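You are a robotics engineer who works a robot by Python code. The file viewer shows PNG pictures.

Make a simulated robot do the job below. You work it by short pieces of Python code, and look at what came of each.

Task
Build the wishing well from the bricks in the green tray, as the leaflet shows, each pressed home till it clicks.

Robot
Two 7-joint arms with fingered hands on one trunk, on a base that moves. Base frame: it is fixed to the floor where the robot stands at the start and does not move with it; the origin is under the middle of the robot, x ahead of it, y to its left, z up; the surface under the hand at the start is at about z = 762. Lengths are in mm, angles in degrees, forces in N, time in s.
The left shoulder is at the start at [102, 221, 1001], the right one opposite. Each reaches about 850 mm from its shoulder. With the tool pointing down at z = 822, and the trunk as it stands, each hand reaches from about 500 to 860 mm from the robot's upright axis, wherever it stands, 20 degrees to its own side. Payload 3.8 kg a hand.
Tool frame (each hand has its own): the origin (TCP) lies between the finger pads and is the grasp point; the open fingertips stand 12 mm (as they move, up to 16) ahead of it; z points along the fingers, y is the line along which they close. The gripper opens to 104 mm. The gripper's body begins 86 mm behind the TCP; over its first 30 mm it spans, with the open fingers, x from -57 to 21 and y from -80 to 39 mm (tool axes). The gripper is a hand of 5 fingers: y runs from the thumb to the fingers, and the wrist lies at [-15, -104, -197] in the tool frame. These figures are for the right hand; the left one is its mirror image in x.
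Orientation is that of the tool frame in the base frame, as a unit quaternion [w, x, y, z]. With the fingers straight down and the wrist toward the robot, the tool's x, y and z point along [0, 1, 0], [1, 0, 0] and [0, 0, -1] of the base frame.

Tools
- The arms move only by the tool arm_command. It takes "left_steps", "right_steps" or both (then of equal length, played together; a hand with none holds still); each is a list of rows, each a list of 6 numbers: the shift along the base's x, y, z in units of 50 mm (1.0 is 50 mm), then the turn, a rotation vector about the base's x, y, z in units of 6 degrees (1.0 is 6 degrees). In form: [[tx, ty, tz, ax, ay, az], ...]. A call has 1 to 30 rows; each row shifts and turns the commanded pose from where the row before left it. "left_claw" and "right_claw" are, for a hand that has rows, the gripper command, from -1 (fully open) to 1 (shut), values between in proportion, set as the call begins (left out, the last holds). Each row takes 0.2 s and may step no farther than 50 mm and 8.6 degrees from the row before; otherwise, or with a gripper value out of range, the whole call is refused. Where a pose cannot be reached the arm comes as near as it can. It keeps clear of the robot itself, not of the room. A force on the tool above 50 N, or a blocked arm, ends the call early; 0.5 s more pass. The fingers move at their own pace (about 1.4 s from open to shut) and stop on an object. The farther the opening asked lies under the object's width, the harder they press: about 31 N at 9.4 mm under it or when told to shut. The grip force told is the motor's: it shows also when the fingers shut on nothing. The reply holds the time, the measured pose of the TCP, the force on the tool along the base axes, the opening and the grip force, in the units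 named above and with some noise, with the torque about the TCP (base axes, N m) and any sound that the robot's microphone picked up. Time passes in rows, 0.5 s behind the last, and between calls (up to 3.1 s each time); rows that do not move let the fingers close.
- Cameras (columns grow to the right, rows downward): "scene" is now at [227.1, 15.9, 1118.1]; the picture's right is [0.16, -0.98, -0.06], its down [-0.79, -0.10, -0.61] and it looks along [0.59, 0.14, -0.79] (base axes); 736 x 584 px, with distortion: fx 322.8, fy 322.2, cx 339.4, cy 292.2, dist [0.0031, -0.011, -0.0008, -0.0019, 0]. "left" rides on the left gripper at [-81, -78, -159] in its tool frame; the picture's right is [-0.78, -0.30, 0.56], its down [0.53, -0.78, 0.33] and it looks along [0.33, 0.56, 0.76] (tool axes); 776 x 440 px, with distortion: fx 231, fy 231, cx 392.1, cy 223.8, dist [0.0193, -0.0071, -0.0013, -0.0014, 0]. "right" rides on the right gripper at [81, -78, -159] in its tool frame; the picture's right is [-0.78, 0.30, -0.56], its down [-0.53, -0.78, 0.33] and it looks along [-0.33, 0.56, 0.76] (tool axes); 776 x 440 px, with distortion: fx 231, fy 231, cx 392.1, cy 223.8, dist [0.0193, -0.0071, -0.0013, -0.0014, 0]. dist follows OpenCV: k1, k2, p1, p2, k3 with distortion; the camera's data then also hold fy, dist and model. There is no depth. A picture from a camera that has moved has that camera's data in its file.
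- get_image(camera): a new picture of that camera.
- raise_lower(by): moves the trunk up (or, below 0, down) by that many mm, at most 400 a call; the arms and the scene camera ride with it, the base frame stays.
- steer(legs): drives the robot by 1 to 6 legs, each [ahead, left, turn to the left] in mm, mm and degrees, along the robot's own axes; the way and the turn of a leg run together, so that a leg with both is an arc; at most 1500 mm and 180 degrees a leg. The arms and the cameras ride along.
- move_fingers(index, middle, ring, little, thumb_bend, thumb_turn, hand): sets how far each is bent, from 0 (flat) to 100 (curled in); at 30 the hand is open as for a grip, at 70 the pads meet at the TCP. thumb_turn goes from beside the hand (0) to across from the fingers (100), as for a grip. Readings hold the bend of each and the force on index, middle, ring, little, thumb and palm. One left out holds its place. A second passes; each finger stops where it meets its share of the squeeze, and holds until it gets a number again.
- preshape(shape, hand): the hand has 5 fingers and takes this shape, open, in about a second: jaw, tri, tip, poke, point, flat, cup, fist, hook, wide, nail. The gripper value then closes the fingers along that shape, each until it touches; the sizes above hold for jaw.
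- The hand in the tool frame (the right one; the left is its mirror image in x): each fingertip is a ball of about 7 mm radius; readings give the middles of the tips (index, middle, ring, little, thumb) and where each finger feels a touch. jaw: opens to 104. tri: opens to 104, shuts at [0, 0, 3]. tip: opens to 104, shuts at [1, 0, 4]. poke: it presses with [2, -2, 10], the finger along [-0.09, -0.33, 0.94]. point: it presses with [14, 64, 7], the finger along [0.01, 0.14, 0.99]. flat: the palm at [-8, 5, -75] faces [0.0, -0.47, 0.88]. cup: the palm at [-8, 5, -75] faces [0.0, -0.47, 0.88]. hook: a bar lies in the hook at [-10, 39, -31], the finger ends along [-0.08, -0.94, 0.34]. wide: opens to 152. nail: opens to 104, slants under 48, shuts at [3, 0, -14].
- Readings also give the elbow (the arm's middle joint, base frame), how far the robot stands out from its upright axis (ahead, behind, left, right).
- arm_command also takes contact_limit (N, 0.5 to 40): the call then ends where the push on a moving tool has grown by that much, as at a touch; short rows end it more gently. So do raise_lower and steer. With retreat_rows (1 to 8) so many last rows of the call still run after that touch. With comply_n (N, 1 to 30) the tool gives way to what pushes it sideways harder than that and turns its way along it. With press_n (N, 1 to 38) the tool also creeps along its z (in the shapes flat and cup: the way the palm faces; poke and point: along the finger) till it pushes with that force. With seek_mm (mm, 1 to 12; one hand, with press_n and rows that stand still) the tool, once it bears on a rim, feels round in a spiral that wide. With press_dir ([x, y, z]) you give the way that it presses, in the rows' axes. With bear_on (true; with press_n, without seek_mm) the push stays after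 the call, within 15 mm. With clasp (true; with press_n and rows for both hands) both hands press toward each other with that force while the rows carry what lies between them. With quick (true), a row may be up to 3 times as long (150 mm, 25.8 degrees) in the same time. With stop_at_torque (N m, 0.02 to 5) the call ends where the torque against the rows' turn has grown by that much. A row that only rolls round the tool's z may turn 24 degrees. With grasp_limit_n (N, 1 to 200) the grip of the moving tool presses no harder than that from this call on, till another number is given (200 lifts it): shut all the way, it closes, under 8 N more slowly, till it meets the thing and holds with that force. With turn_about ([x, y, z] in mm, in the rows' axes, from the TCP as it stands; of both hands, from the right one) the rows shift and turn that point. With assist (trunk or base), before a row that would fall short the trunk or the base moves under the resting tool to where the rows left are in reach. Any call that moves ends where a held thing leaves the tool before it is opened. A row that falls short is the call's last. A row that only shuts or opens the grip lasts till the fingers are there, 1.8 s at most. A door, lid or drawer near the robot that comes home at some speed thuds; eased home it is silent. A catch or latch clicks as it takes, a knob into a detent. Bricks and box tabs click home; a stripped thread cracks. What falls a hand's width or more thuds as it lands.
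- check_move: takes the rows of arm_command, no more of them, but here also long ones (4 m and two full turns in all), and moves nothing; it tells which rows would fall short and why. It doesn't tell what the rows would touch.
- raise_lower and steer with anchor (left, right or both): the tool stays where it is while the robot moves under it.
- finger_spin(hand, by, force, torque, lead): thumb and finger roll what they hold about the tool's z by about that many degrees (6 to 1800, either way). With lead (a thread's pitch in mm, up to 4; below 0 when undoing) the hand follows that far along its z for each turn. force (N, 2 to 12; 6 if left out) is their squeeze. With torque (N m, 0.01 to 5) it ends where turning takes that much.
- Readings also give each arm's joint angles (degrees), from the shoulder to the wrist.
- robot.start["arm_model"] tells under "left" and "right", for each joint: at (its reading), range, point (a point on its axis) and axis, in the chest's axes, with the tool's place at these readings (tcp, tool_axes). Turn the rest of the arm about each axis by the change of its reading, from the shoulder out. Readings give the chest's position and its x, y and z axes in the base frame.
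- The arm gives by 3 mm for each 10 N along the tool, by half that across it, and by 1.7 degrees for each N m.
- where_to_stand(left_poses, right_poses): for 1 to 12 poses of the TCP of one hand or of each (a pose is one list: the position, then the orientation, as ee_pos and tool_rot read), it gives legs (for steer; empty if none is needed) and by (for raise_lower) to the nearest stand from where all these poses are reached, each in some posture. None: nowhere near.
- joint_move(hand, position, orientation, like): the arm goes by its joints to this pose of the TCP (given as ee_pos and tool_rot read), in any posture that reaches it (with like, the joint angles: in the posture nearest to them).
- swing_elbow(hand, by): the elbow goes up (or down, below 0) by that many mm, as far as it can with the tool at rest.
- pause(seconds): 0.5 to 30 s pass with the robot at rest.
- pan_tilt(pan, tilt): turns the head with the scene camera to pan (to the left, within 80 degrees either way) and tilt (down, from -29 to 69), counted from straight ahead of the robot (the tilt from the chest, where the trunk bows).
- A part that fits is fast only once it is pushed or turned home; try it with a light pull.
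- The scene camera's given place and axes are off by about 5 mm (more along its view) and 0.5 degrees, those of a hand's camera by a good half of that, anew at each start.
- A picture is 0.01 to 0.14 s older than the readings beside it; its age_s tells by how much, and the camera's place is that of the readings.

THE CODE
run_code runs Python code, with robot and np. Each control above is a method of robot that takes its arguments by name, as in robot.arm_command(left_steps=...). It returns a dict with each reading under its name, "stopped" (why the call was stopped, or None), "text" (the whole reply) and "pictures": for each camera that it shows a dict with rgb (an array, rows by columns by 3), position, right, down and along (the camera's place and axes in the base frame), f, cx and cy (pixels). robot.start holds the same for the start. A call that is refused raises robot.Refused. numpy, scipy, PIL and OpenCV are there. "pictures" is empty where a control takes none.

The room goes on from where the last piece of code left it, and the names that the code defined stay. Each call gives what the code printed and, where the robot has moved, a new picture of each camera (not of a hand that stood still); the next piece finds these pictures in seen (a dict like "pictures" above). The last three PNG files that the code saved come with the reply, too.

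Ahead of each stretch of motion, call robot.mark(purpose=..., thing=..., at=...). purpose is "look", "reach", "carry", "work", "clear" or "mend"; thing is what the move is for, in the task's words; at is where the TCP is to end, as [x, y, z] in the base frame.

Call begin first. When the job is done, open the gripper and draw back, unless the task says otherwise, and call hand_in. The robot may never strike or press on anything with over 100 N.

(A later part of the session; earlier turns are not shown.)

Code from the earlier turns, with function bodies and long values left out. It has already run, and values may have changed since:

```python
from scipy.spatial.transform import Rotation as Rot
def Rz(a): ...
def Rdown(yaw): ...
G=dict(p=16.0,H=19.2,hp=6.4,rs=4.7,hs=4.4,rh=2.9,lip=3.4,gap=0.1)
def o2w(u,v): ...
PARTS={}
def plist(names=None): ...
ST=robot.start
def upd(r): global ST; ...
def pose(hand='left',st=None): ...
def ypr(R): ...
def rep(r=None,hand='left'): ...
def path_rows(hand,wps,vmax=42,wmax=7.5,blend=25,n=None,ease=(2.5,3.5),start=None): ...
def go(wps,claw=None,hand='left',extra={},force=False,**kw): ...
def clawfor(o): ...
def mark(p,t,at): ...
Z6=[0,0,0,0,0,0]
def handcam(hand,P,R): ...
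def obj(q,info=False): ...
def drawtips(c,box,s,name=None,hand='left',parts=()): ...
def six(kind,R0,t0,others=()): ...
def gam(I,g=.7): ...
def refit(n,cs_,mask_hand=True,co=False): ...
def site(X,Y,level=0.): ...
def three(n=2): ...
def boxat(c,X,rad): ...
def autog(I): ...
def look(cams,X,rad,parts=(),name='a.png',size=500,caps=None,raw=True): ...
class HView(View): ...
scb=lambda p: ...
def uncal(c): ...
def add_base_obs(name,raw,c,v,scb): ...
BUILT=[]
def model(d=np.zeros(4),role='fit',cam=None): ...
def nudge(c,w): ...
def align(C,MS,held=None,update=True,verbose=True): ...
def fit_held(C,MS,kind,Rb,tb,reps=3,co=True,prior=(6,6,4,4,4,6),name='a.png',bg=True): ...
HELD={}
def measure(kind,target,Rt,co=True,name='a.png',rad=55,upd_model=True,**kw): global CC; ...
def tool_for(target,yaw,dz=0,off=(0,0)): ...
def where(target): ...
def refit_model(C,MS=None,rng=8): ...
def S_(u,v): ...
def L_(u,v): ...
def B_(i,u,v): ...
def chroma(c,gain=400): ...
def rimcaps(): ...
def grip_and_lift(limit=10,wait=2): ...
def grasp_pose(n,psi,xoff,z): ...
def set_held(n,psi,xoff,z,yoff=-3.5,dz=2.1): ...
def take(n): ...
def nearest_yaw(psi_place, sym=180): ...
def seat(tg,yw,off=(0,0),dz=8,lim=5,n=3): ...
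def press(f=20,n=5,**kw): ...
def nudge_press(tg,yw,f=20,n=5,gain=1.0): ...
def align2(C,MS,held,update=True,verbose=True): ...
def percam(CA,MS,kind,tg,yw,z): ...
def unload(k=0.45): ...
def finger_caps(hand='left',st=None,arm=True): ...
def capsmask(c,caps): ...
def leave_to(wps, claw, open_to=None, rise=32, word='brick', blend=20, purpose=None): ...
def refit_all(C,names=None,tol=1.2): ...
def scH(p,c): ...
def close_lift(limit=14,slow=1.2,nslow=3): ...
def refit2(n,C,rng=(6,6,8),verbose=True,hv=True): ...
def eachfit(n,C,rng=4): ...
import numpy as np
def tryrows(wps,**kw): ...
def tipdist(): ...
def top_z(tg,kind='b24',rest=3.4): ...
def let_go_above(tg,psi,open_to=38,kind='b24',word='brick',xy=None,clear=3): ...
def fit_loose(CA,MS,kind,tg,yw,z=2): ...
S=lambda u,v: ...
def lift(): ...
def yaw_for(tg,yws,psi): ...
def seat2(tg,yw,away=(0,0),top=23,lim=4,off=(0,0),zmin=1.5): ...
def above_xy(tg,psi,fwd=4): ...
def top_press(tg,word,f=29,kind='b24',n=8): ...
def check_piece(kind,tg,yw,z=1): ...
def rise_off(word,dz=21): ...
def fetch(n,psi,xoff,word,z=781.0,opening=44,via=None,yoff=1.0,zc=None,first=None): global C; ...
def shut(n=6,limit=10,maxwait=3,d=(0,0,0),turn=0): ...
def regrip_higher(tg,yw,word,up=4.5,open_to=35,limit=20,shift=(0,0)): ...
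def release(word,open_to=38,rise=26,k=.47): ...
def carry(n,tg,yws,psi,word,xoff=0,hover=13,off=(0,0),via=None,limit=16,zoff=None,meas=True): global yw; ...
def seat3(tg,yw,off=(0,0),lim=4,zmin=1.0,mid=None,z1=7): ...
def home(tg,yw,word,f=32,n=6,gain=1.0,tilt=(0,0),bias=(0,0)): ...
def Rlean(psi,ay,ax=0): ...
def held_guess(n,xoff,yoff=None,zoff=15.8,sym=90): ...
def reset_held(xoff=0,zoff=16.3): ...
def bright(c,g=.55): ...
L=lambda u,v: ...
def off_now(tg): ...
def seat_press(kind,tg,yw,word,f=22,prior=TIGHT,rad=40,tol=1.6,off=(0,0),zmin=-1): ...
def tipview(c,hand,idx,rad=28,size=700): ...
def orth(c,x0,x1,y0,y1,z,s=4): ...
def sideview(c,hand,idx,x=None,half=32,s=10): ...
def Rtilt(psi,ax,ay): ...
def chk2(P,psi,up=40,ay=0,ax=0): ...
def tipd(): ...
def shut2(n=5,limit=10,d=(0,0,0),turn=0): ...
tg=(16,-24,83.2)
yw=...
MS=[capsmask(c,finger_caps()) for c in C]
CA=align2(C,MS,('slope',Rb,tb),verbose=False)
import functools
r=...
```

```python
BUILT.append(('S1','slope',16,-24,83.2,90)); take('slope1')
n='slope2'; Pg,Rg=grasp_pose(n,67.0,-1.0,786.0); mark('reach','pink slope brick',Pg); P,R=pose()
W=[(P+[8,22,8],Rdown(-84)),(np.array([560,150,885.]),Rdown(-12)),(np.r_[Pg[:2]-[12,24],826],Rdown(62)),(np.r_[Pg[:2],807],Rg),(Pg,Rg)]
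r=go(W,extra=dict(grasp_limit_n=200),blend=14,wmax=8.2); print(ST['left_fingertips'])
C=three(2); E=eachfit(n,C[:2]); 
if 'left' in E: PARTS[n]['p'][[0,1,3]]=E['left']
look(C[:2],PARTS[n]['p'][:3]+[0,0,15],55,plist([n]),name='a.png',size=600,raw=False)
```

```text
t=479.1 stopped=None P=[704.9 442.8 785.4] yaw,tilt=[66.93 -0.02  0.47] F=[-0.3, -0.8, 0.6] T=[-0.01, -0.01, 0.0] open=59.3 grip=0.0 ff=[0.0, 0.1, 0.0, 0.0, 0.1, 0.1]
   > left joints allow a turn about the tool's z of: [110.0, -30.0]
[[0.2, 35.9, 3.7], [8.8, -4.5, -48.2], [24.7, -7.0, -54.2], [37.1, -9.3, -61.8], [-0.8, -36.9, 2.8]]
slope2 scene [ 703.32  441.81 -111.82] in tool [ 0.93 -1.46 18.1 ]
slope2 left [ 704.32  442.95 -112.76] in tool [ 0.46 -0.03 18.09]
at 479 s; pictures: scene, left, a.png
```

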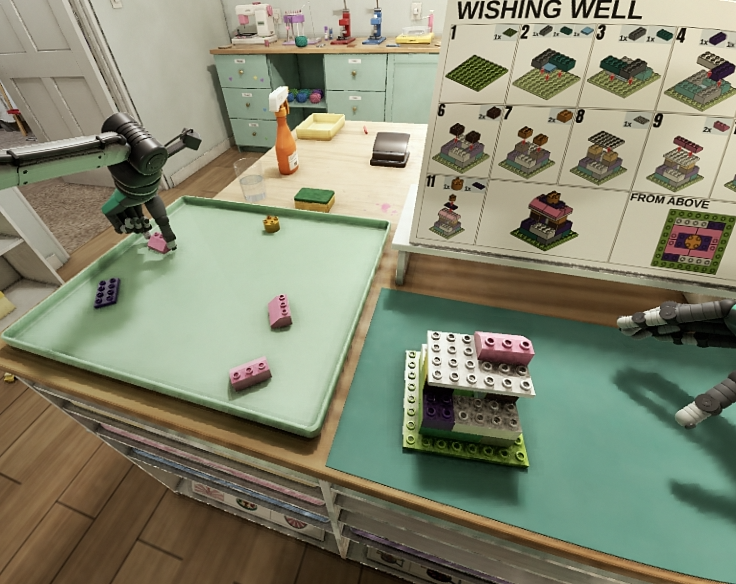

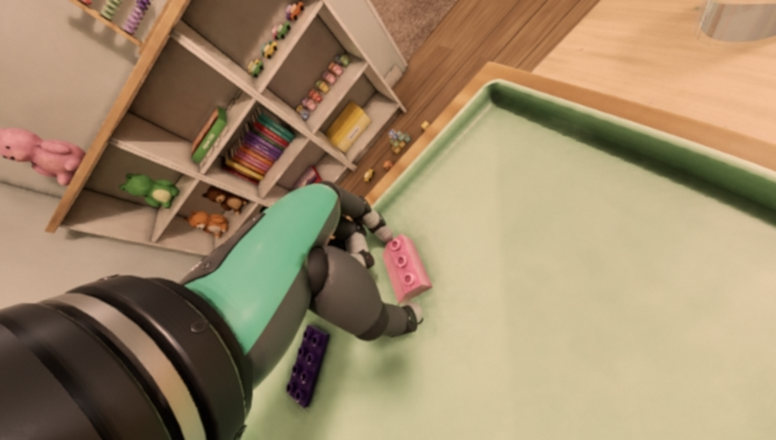

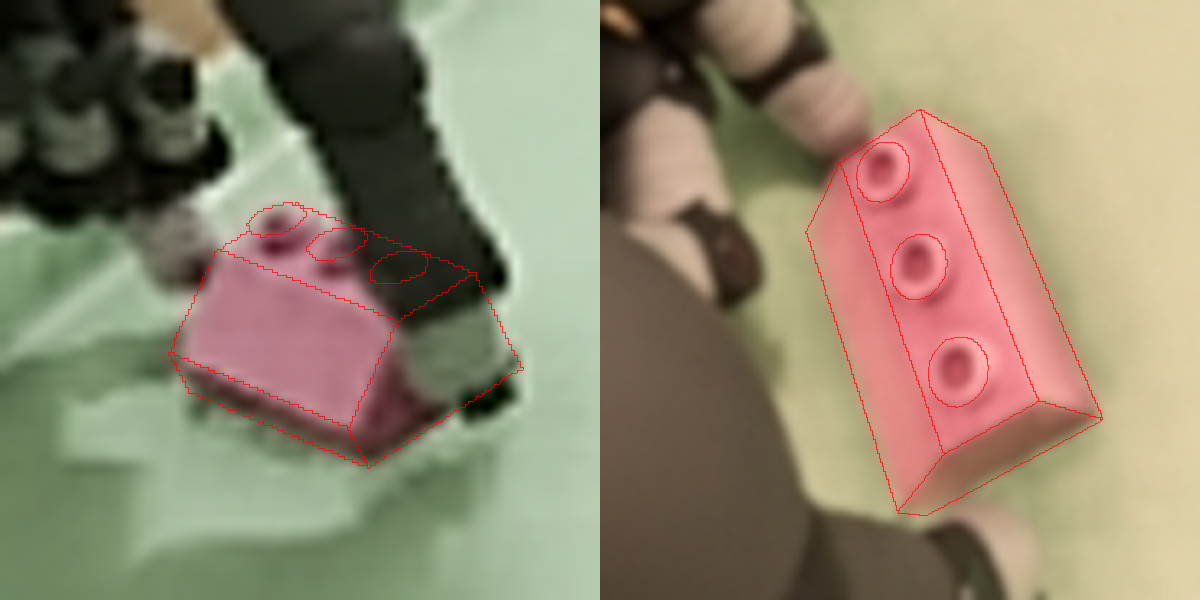

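```python
P,R=pose(); d=R@[1.9,0,0]
ok=shut2(d=(d[0],d[1],0.2),turn=0.3); print(ok)
tg=(16,24,83.2); yw=90
if ok and abs(tipd()-58.5)<3:
    P,R=pose(); HELD['kind']='slope'; HELD['name']=n; HELD['R']=R.T@Rz(ypr(R)[0]-180); HELD['t']=np.array([-0.8,-0.8,18.3])
    Ph,Rh=tool_for(tg,yw,25,(0,1.5)); mark('carry','pink slope brick',tool_for(tg,yw,12)[0])
    if lift():
        P,R=pose()
        r=go([(P+[-18,-32,22],Rdown(58)),(np.array([570,190,880.]),Rdown(-15)),(np.r_[Ph[:2]+[28,75],Ph[2]+10],Rdown(-84)),(np.r_[Ph[:2]+[1,5],Ph[2]+6],Rh),(Ph,Rh)],blend=14,wmax=8.2)
        print(tipd())
        if not r['stopped']: measure('slope',tg,yw,co=False,prior=(2.5,2.5,2.5,3,5,2.5),rad=55)
```

```text
t=480.6 stopped=None P=[701.9 442.6 785.4] yaw,tilt=[67.4  -0.16  0.38] F=[-0.1, -0.5, 1.2] T=[-0.02, 0.02, -0.02] open=41.4 grip=10.1 ff=[9.8, 0.0, 0.0, 0.0, 9.9, 0.0]
   > left_mean force: [0.15, 0.12, 0.43]
   > left_touch: [[-0.4, 22.1, 4.0], -, -, -, [-0.5, -24.0, 3.5]]
   > right_mean force: [0.08, -0.12, 0.14]
   > left joints allow a turn about the tool's z of: [110.0, -30.0]
tipd 58.6 [0.0, 27.3, 3.6] [0.3, -31.3, 3.2]
True
t=481.7 stopped=None P=[700.5 442.6 810.6] yaw,tilt=[67.27 -0.16  0.38] F=[-1.1, 0.3, 0.3] T=[0.0, -0.02, 0.01] open=41.7 grip=10.2 ff=[9.9, 0.0, 0.0, 0.0, 9.8, 0.1]
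   > left_touch: [[-0.4, 23.8, 4.0], -, -, -, [-1.1, -25.5, 3.5]]
   > left joints allow a turn about the tool's z of: [110.0, -30.0]
tipdist 42.2
t=486.9 stopped=None P=[449.9 -69.9 896. ] yaw,tilt=[-92.41  -0.    -0.23] F=[-0.4, 0.1, 0.3] T=[-0.04, 0.01, -0.01] open=41.9 grip=10.0 ff=[9.7, 0.0, 0.0, 0.1, 9.2, 0.0]
   > left_touch: [[0.5, 23.2, 3.1], -, -, -, [-0.3, -25.1, 3.9]]
   > left joints allow a turn about the tool's z of: [140.0, -150.0]
57.0
model shift [ 0.05  0.11  0.07 -0.  ] per camera [array([0.26, 0.04, 0.13]), array([ 0.3 ,  0.25, -0.03]), array([-0.15, -0.03, -0.07])]
fit [ 2.   -1.82  0.32 -1.26 -2.63  0.75] sd [0.06 0.08 0.07 0.19 0.18 0.15] views 3
piece - site [ 3.23 -1.48 26.22] turn err [-1.55 -2.55  0.95] in tool [ 1.28  0.93 17.99] [-1.44  2.39 -0.74]
at 487 s; pictures: scene, left, a.png
```

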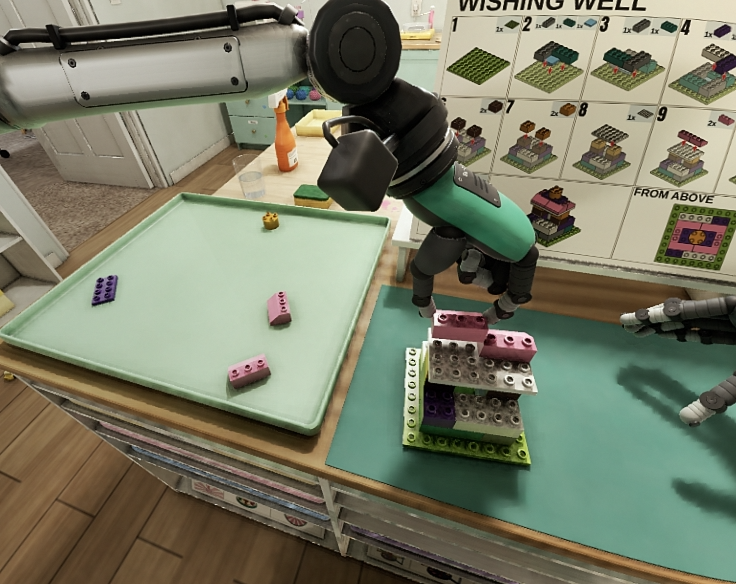

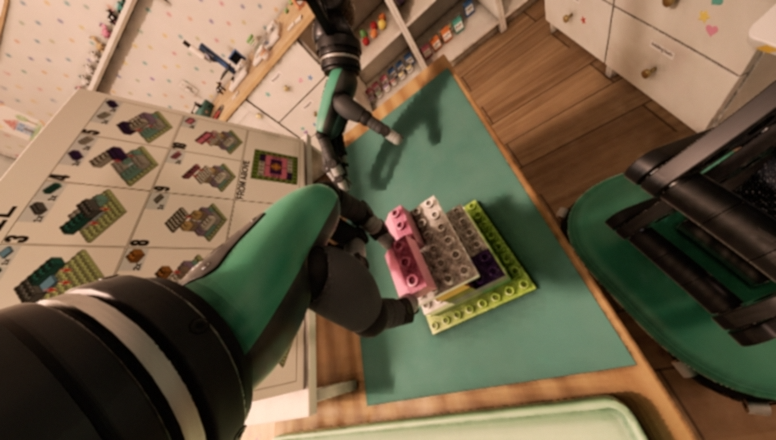

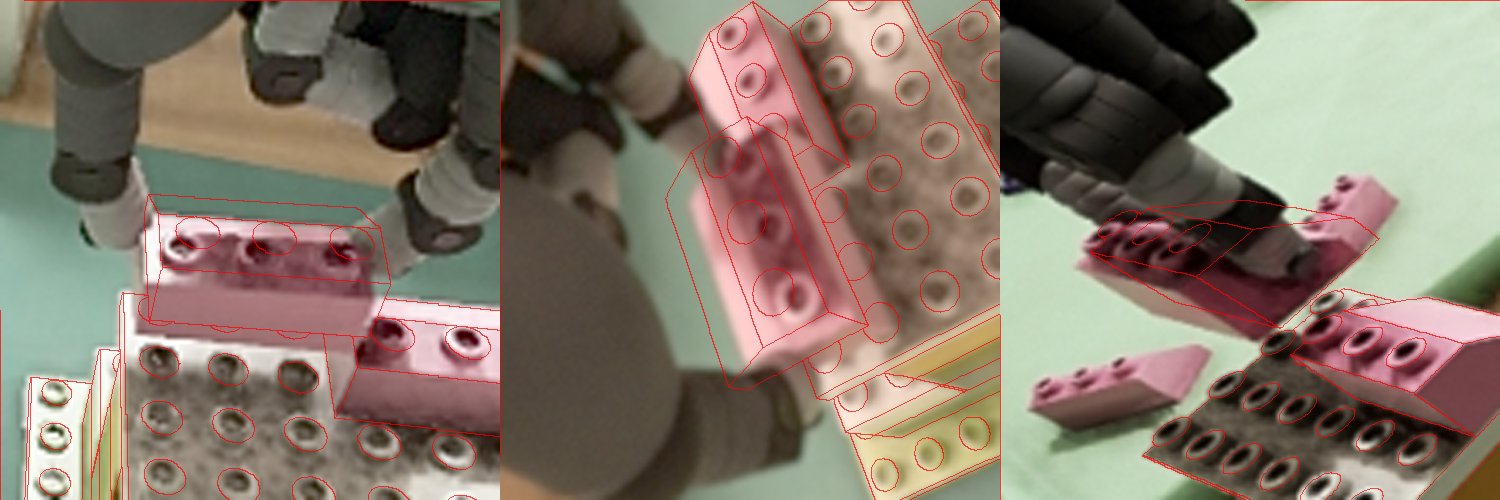

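```python
P,R=pose(); R0=R.T@Rz(ypr(R)[0]-180)
for t0 in ([-2.8,-2.2,18.0],[-2.0,-3,17.5]):
    HELD['R']=R0.copy(); HELD['t']=np.array(t0)
    measure('slope',tg,yw,co=False,prior=(1.5,1.5,1.5,1.5,3,1.5),rad=45)
```

```text
model shift [ 0.04  0.06  0.06 -0.01] per camera [array([ 0.27, -0.  ,  0.15]), array([ 0.32,  0.27, -0.03]), array([-0.16, -0.03, -0.06])]
fit [-0.63 -0.15 -1.69 -1.71 -0.09 -0.01] sd [0.03 0.04 0.02 0.07 0.08 0.07] views 3
piece - site [-1.52  1.4  24.49] turn err [-1.71 -0.08  0.21] in tool [-3.43 -2.02 19.69] [-1.71 -0.07  0.01]
model shift [ 0.02  0.02  0.07 -0.01] per camera [array([0.27, 0.01, 0.15]), array([ 0.32,  0.29, -0.04]), array([-0.16, -0.02, -0.06])]
fit [-0.99  0.06  1.49 -0.07 -3.09 -0.6 ] sd [0.1  0.11 0.09 0.23 0.27 0.15] views 3
piece - site [-1.12  2.38 28.18] turn err [-0.08 -3.09 -0.38] in tool [-2.99 -3.02 16.01] [0.05 2.87 0.6 ]
at 487 s; pictures: a.png
```

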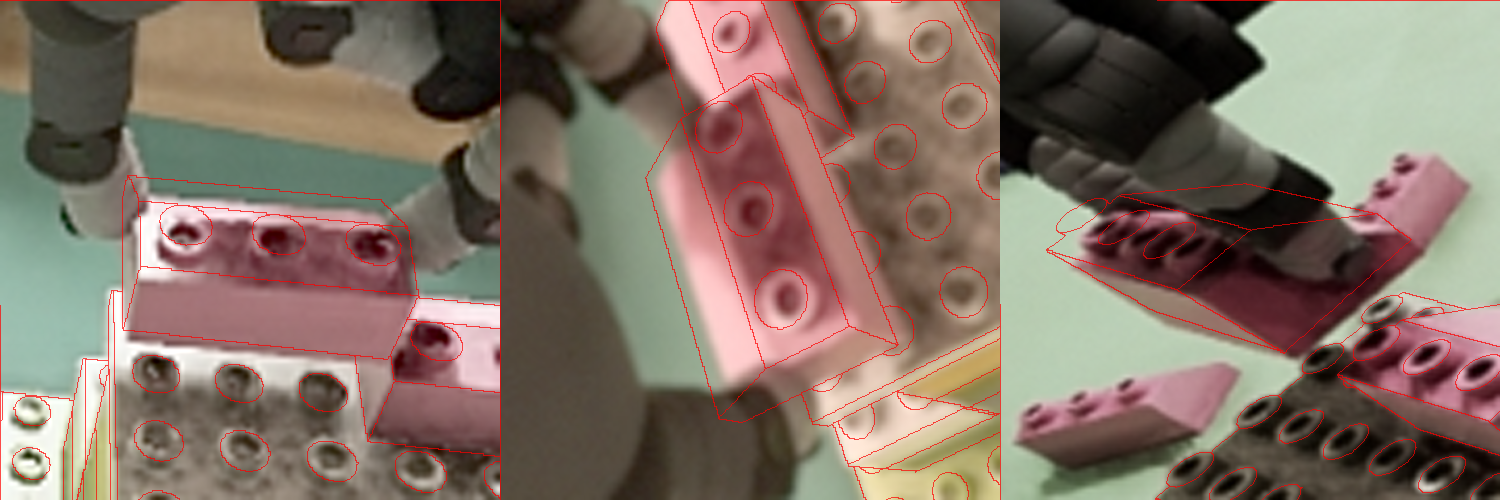

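```python
HELD['R']=Rot.from_rotvec(np.radians([0,0,0])).as_matrix()@R0; HELD['t']=np.array([-3.3,-2.0,19.5])
measure('slope',tg,yw,co=False,prior=(1.5,1.5,1.5,2,3,1.5),rad=45)
C=three(3); MS=[capsmask(c,finger_caps()) for c in C]
res=fit_held(C[1:2],MS[1:2],'slope',R@HELD['R'],P+R@HELD['t'],co=False,prior=(1.5,1.5,1,2,3,2)); print('left cam only, in tool',R.T@(res[1]-P))
```

```text
model shift [0.02 0.01 0.08 0.  ] per camera [array([0.28, 0.01, 0.15]), array([ 0.32,  0.28, -0.04]), array([-0.16, -0.02, -0.06])]
fit [-0.14 -0.   -0.21 -1.73 -0.01 -0.01] sd [0.03 0.04 0.02 0.07 0.08 0.07] views 3
piece - site [-1.57  1.35 24.47] turn err [-1.73 -0.01  0.22] in tool [-3.44 -1.99 19.71] [-1.74 -0.14  0.  ]
fit [ 1.03 -0.67 -1.76 -0.42 -0.09 -0.45] sd [0.13 0.18 0.22 0.24 0.19 0.13] views 1
left cam only, in tool [-2.39 -1.37 21.48]
at 487 s; pictures: a.png
```

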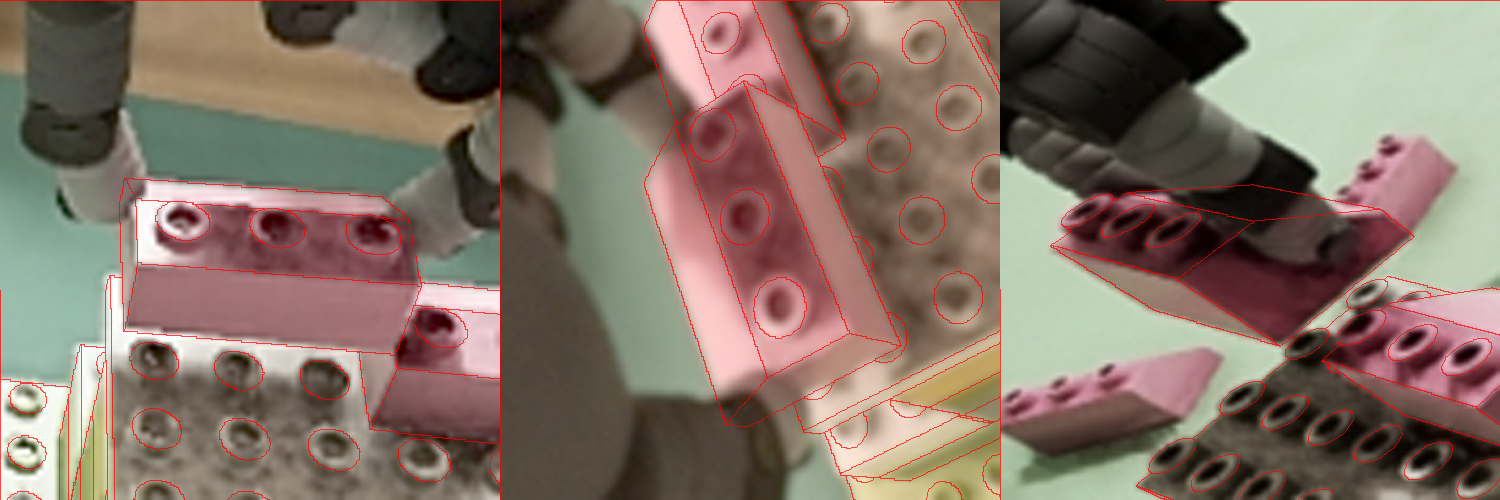

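```python
mark('carry','pink slope brick',tool_for(tg,yw,11)[0])
W=[tool_for(tg,yw,21.5,(-0.1,1.5)),tool_for(tg,yw,14,(-0.1,1.0))]
rows=path_rows('left',W,vmax=4.5,wmax=2,blend=1.5,ease=(1.0,1.0))+[[0,0,-1.5/50,0,0,0]]*3
r=upd(robot.arm_command(left_steps=rows,contact_limit=1.5,grasp_limit_n=5)); rep(r); where(tg); print(tipd())
measure('slope',tg,yw,co=False,prior=(1.5,1.5,1.5,2,3,1.5),rad=45)
```

```text
t=488.9 stopped=stopped in row 7 (left hand): the force on the tool changed by as much as was asked; the commanded pose now lies on the row's line, as far along as the tool got P=[451.5 -69.5 883.3] yaw,tilt=[-92.75   1.94  -0.5 ] F=[0.3, 0.1, -0.2] T=[0.01, -0.01, 0.02] open=42.7 grip=4.2 ff=[4.7, 0.0, 0.0, 0.0, 4.2, 0.0]
   > left_touch: [[0.5, 22.4, 5.0], -, -, -, [-1.1, -25.1, 3.7]]
   > left joints allow a turn about the tool's z of: [140.0, -150.0]
   > stopped in row 7 (left hand): the force on the tool changed by as much as was asked; the commanded pose now lies on the row's line, as far along as the tool got
   piece-site (if no slip) [ 0.09  2.51 11.84]
59.2
model shift [-0.06 -0.09  0.16 -0.05] per camera [array([0.28, 0.08, 0.13]), array([0.31, 0.14, 0.01]), array([-0.21, -0.02, -0.07])]
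fit [ 0.38 -0.84 -0.16  0.8   0.04  0.8 ] sd [0.03 0.05 0.03 0.1  0.1  0.08] views 3
piece - site [ 0.54  1.8  11.68] turn err [ 1.01 -0.23  0.73] in tool [-3.02 -1.17 19.85] [-0.93 -0.24 -0.79]
at 489 s; pictures: scene, left, a.png
```

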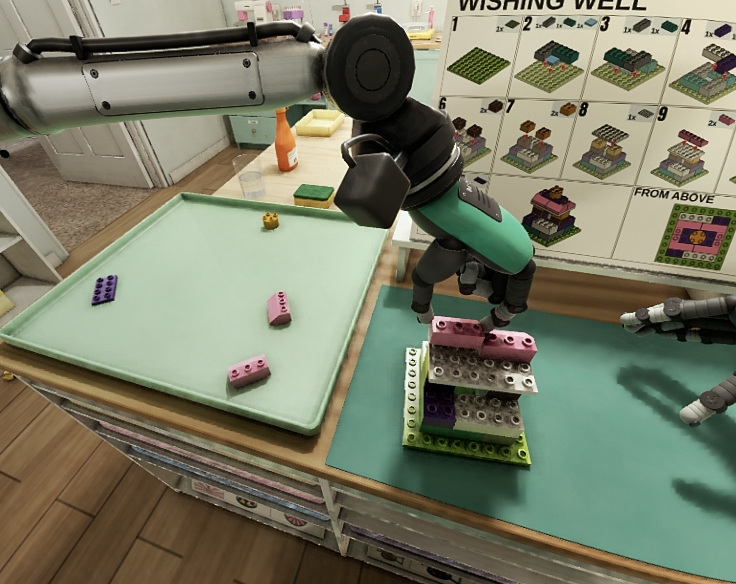

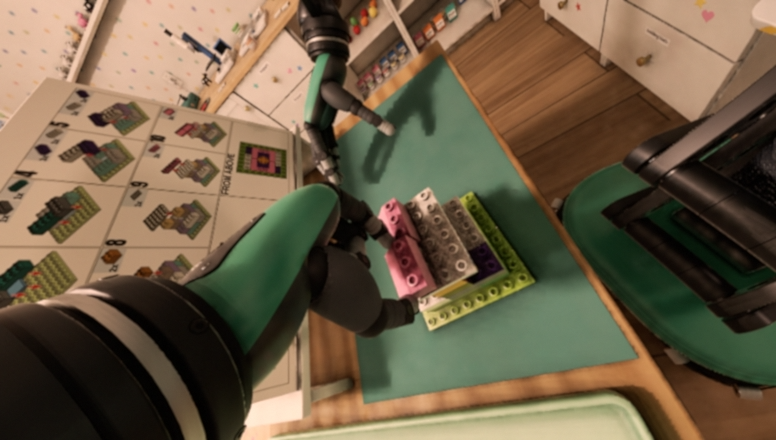

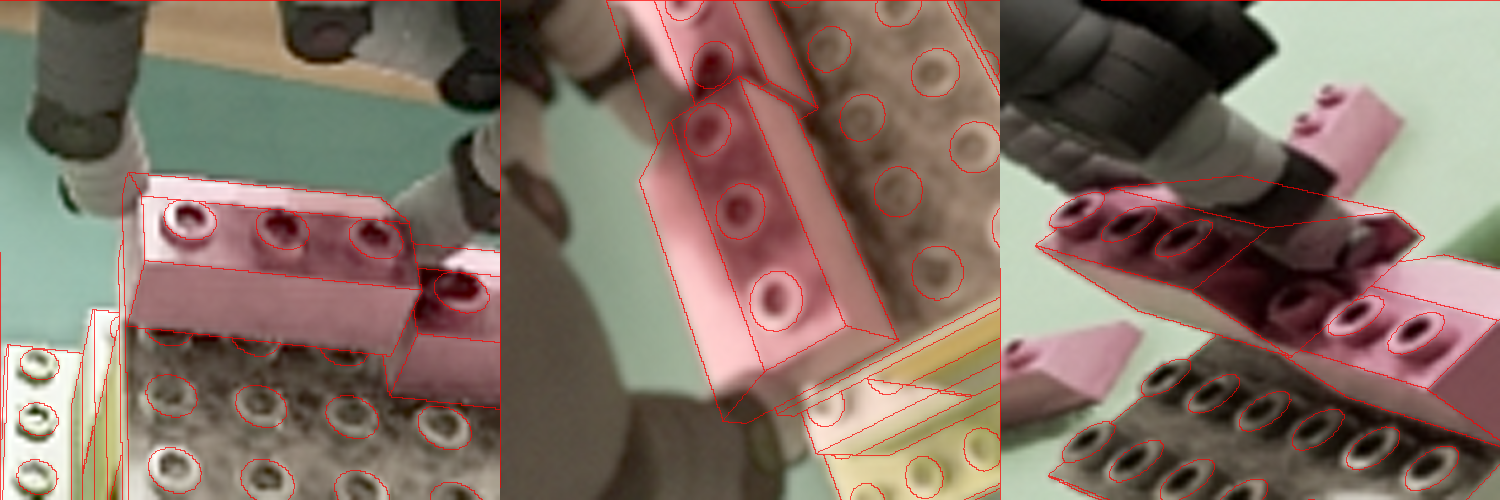

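```python
r=upd(robot.arm_command(left_steps=[[-0.55/50,-1.05/50,0.15/50,0,0,0]])); rep(r); print(tipd())
measure('slope',tg,yw,co=False,prior=(1.5,1.5,1.5,2,3,1.5),rad=45)
```

```text
t=489.2 stopped=None P=[451.4 -70.7 884.7] yaw,tilt=[-92.75   1.94  -0.5 ] F=[0.4, -0.6, 0.4] T=[-0.01, -0.01, 0.03] open=42.7 grip=5.0 ff=[4.6, 0.1, 0.0, 0.1, 4.3, 0.0]
   > left_touch: [[-0.8, 23.0, 3.4], -, -, -, [-0.9, -25.6, 3.6]]
   > left joints allow a turn about the tool's z of: [140.0, -150.0]
59.2
model shift [-0.1  -0.12  0.24  0.02] per camera [array([0.3 , 0.22, 0.1 ]), array([ 0.19, -0.09,  0.07]), array([-0.15, -0.03, -0.06])]
fit [-0.69  0.77 -0.71  0.19 -0.17  0.18] sd [0.03 0.05 0.03 0.1  0.1  0.09] views 3
piece - site [-0.12  1.45 12.37] turn err [ 1.2  -0.4   0.88] in tool [-3.75 -1.88 20.58] [-0.74 -0.09 -0.97]
at 489 s; pictures: scene, a.png
```

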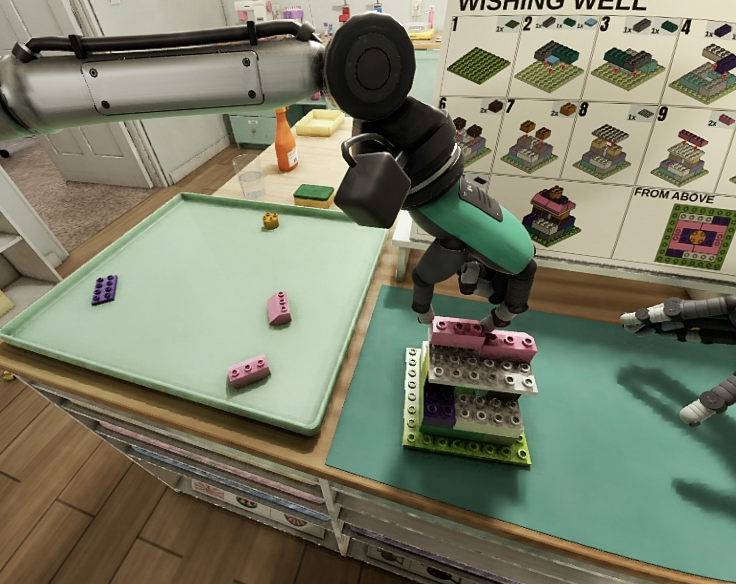

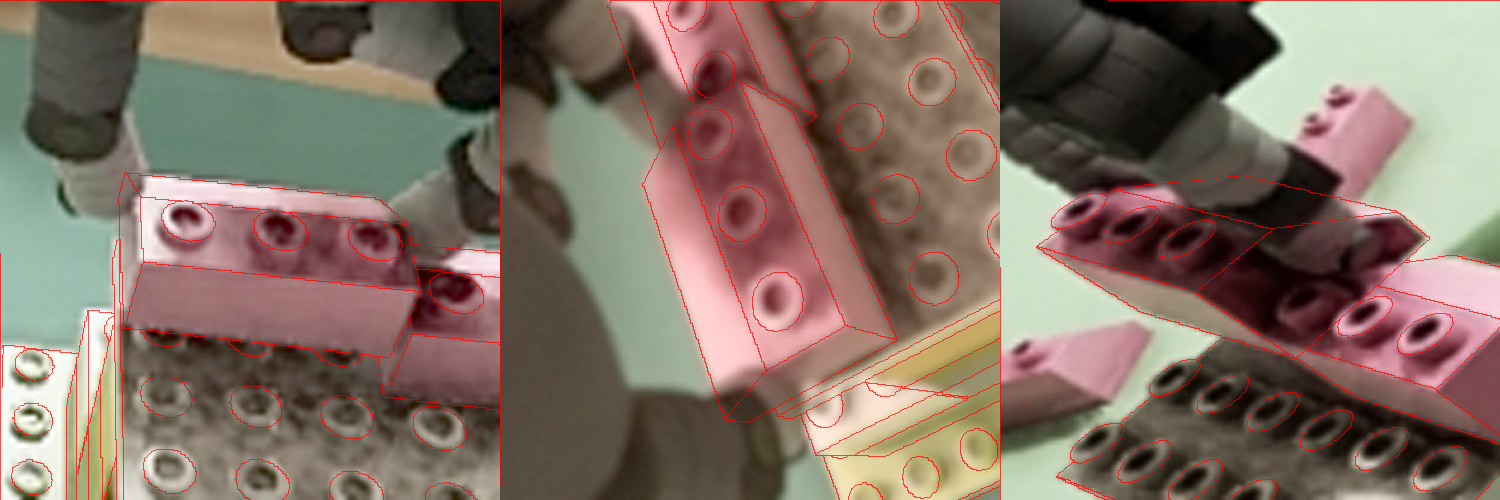

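```python
r=upd(robot.arm_command(left_steps=[[0,-0.7/50,-0.3/50,0,0,0]])); rep(r)
P,R=pose(); mark('clear','pink slope brick',P+[-6,0,6])
r=upd(robot.arm_command(left_steps=[Z6,Z6,[0,0,3/50,0,0,0]],left_claw=clawfor(55))); rep(r)
res=check_piece('slope',tg,yw,3.2)
```

```text
t=489.8 stopped=None P=[450.7 -70.6 884.2] yaw,tilt=[-92.75   1.94  -0.5 ] F=[-0.7, 0.2, 0.2] T=[0.0, 0.04, 0.0] open=42.7 grip=4.7 ff=[5.9, 0.0, 0.0, 0.0, 4.7, 0.0]
   > left_touch: [[-0.9, 22.9, 5.6], -, -, -, [-1.2, -25.4, 3.8]]
   > left joints allow a turn about the tool's z of: [140.0, -150.0]
t=491.7 stopped=None P=[451.5 -71.5 886.6] yaw,tilt=[-92.75   1.94  -0.5 ] F=[0.1, -0.4, 0.3] T=[-0.01, 0.02, 0.0] open=56.7 grip=0.0 ff=[0.0, 0.1, 0.0, 0.1, 0.0, 0.1]
   > left joints allow a turn about the tool's z of: [140.0, -150.0]
fit [-0.17  0.2   0.3  -0.15  1.15 -0.02] sd [0.04 0.05 0.03 0.11 0.1  0.09] views 3
piece - site [-0.18  0.2   3.5 ] turn [-0.15  1.15 -0.02]
at 492 s; pictures: scene, left, a.png
```

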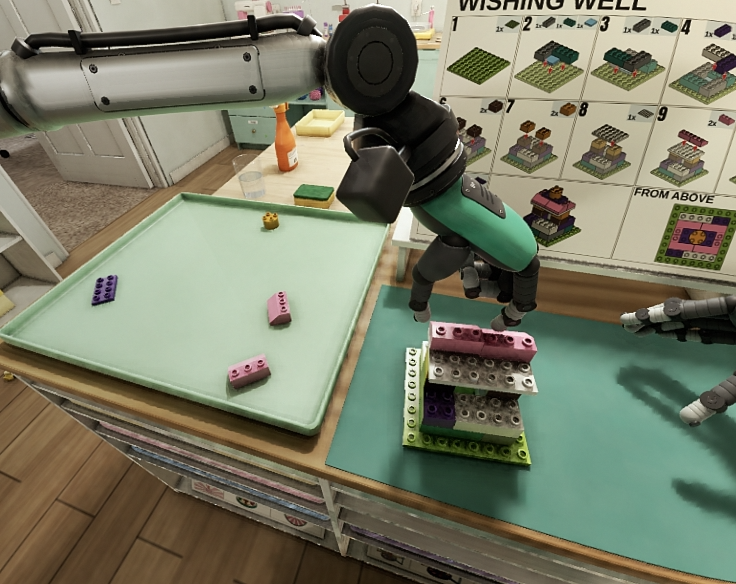

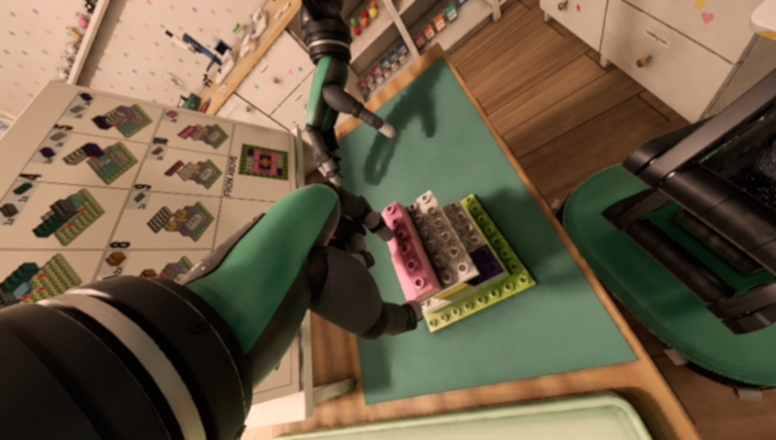

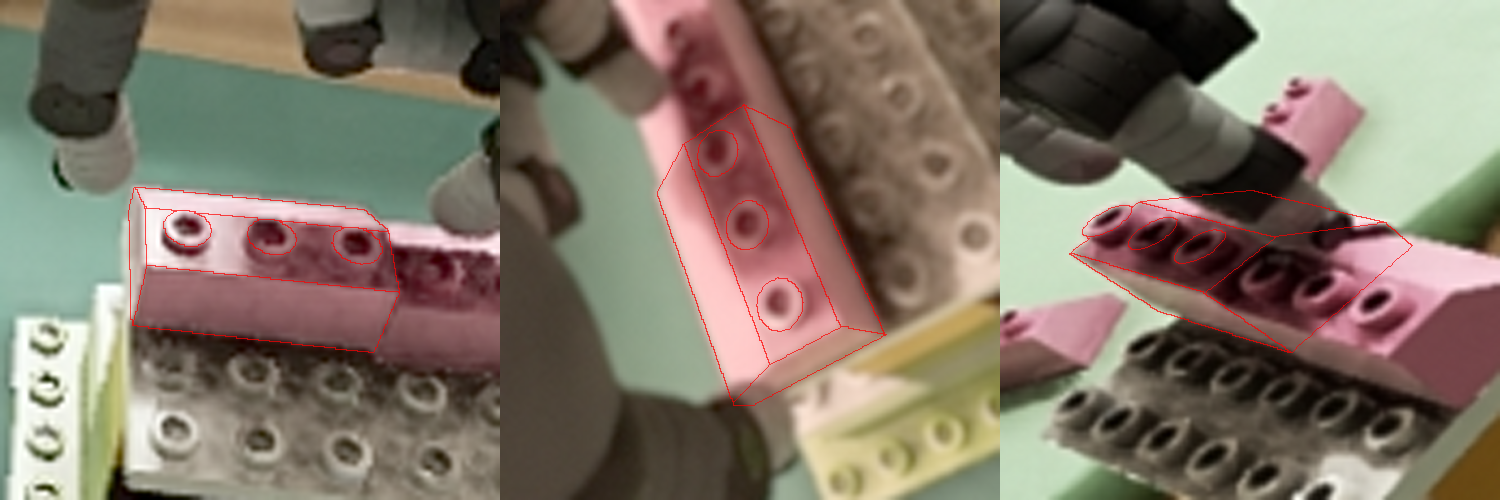

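```python
def over_and_press(X,Y,lv,H,word,f,psi=-90,n=10,clear=4.5):
    P,R=pose(); T=site(X,Y,lv); T[2]+=3.5+H+3.8+12.5+clear; d=T-P; w=np.degrees(Rot.from_matrix(Rdown(psi+PARTS['base']['p'][3])@R.T).as_rotvec())
    mark('work',word,T-[0,0,clear+6]); k=max(1,int(np.ceil(max(abs(d[2])/10,np.linalg.norm(w)/7))))
    rows=[[d[0]/50*.25/k,d[1]/50*.25/k,d[2]/50*.8/k,*(w/6*.5/k)]]*k+[[d[0]/50*.75,d[1]/50*.75,d[2]/50*.2,*(w/6*.5)]]
    r=upd(robot.arm_command(left_steps=rows)); rep(r)
    if r['stopped']: return r
    r=upd(robot.arm_command(left_steps=[Z6]*n,left_claw=1,grasp_limit_n=10,press_n=f,press_dir=[0,0,-1])); rep(r); print(ST['left_fingertips']); return r
r=over_and_press(12.0,24,83.2,19.2,'pink slope brick',27,n=8); print(r.get('heard'))
```

```text
t=492.6 stopped=None P=[444.2 -69.3 896.2] yaw,tilt=[-92.86   0.01   0.23] F=[0.1, -0.3, 0.2] T=[0.0, 0.0, 0.04] open=55.7 grip=0.0 ff=[0.0, 0.0, 0.0, 0.0, 0.1, 0.1]
   > left joints allow a turn about the tool's z of: [150.0, -160.0]
t=496.7 stopped=None P=[441.6 -71.5 883.2] yaw,tilt=[-92.64  -0.58  -0.1 ] F=[-2.6, 0.1, 24.5] T=[0.03, 0.06, 0.02] open=0.1 grip=10.3 ff=[26.4, 0.1, 0.0, 0.1, 0.0, 0.0]
   > left_mean force: [-0.96, -0.13, 15.3]
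   > left_touch: [[-0.4, 1.2, 5.9], -, -, -, -]
   > right_mean force: [-0.1, -0.02, 0.09]
   > left joints allow a turn about the tool's z of: [150.0, -200.0]
   > heard: click
[[-2.0, 2.1, 2.6], [8.4, -3.6, -51.8], [25.0, -6.5, -60.4], [36.4, -8.1, -66.1], [3.1, -5.4, 2.7]]
click
at 497 s; pictures: scene, left
```

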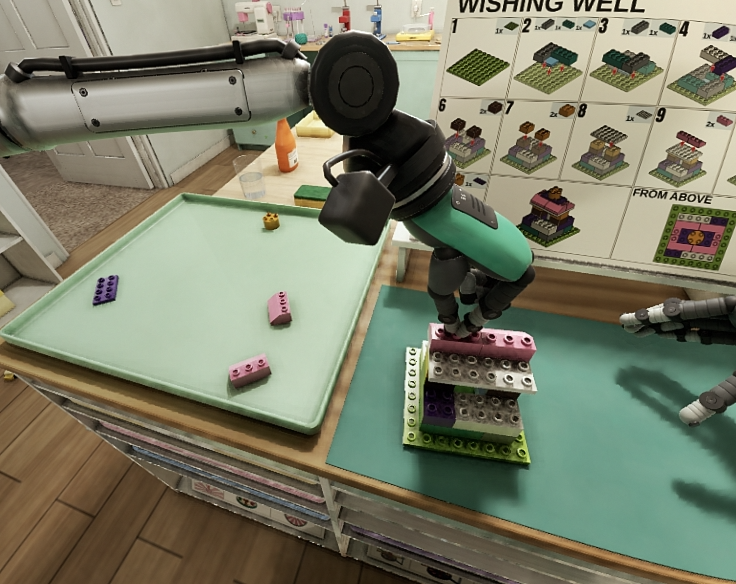

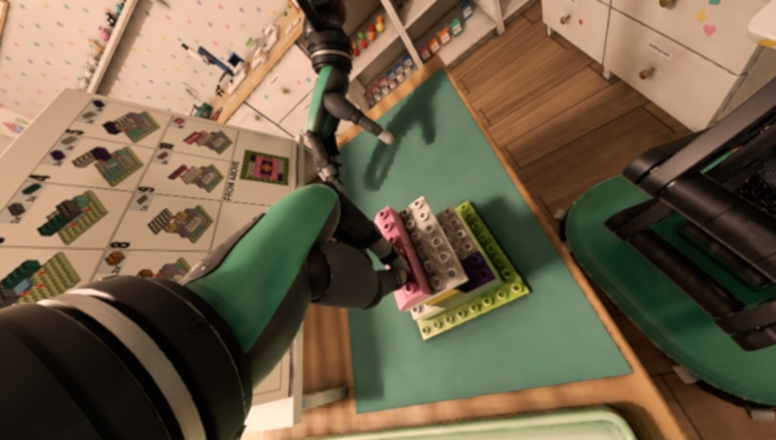

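```python
rise_off('pink slope brick',dz=24)
res=check_piece('slope',tg,yw,0.2)
```

```text
t=497.9 stopped=None P=[443.4 -69.2 894.4] yaw,tilt=[-92.75  -0.1    0.46] F=[1.0, 0.0, -0.6] T=[0.0, 0.0, 0.0] open=0.1 grip=9.8 ff=[0.0, 0.0, 0.0, 0.0, 0.0, 0.0]
   > left joints allow a turn about the tool's z of: [150.0, -160.0]
fit [-0.2   0.22 -0.38  0.52  0.93  0.17] sd [0.04 0.06 0.03 0.11 0.11 0.09] views 3
piece - site [-0.21  0.21 -0.18] turn [0.52 0.93 0.17]
at 498 s; pictures: scene, left, a.png
```

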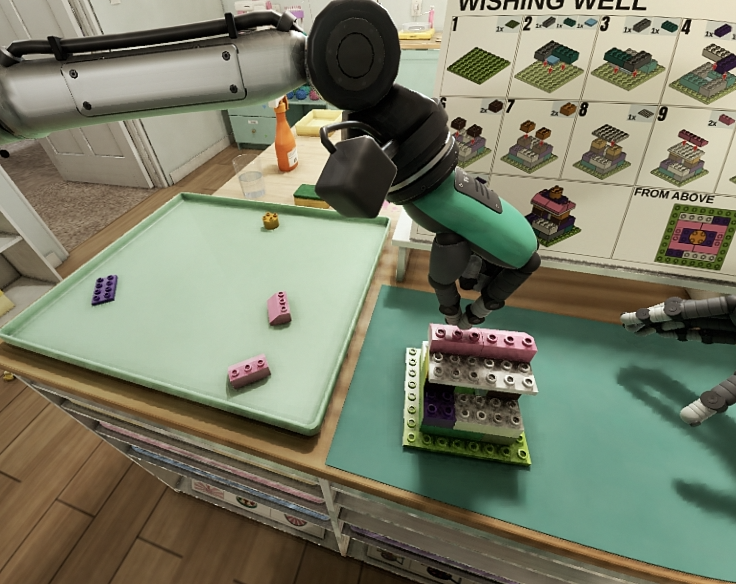

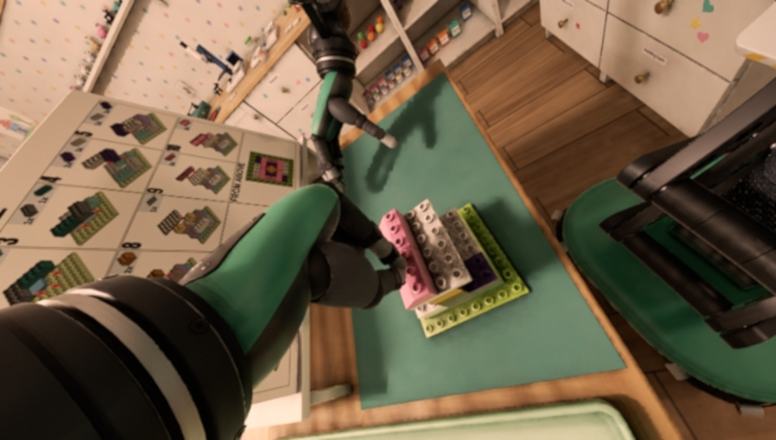

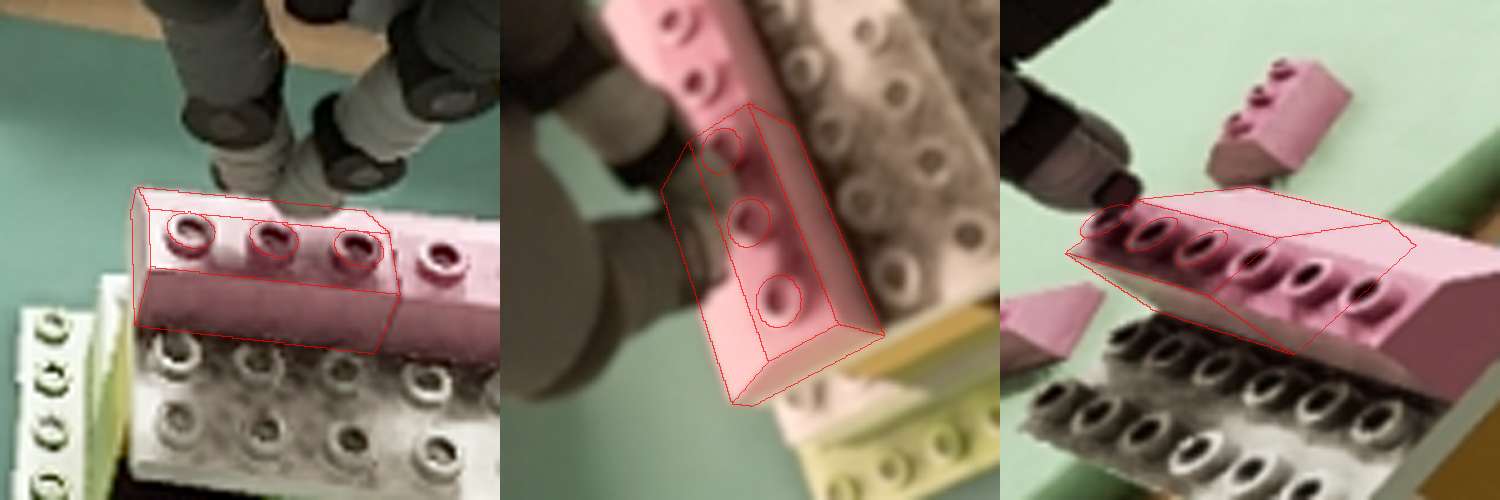

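```python
BUILT.append(('S2','slope',16,24,83.2,90)); take('slope2')
n='slope3'; Pg,Rg=grasp_pose(n,-158.6,-3.0,785.6); mark('reach','pink slope brick',Pg); P,R=pose()
W=[(P+[8,26,4],Rdown(-99)),(np.array([510,85,872.]),Rdown(-138)),(np.r_[Pg[:2]-[6,14],824],Rdown(-157)),(np.r_[Pg[:2],806],Rg),(Pg,Rg)]
r=go(W,claw=clawfor(59),extra=dict(grasp_limit_n=200),blend=14,wmax=8); print(ST['left_fingertips'])
C=three(2); E=eachfit(n,C[:2]); 
if 'left' in E: PARTS[n]['p'][[0,1,3]]=E['left']
look(C[:2],PARTS[n]['p'][:3]+[0,0,15],55,plist([n]),name='a.png',size=600,raw=False)
```

```text
t=500.9 stopped=None P=[546.9 155.6 784. ] yaw,tilt=[-158.65   -0.16   -0.03] F=[-0.3, -0.4, -1.3] T=[0.0, -0.01, -0.01] open=59.1 grip=0.1 ff=[0.0, 0.0, 0.1, 0.0, 0.0, 0.0]
   > left joints allow a turn about the tool's z of: [60.0, -270.0]
[[0.2, 36.9, 4.1], [8.7, -3.8, -47.1], [25.0, -6.8, -55.4], [37.5, -8.9, -61.9], [-0.1, -37.7, 2.5]]
slope3 left [ 546.81  158.28 -158.  ] in tool [-2.58 -0.9  16.68]
at 501 s; pictures: scene, left, a.png
```

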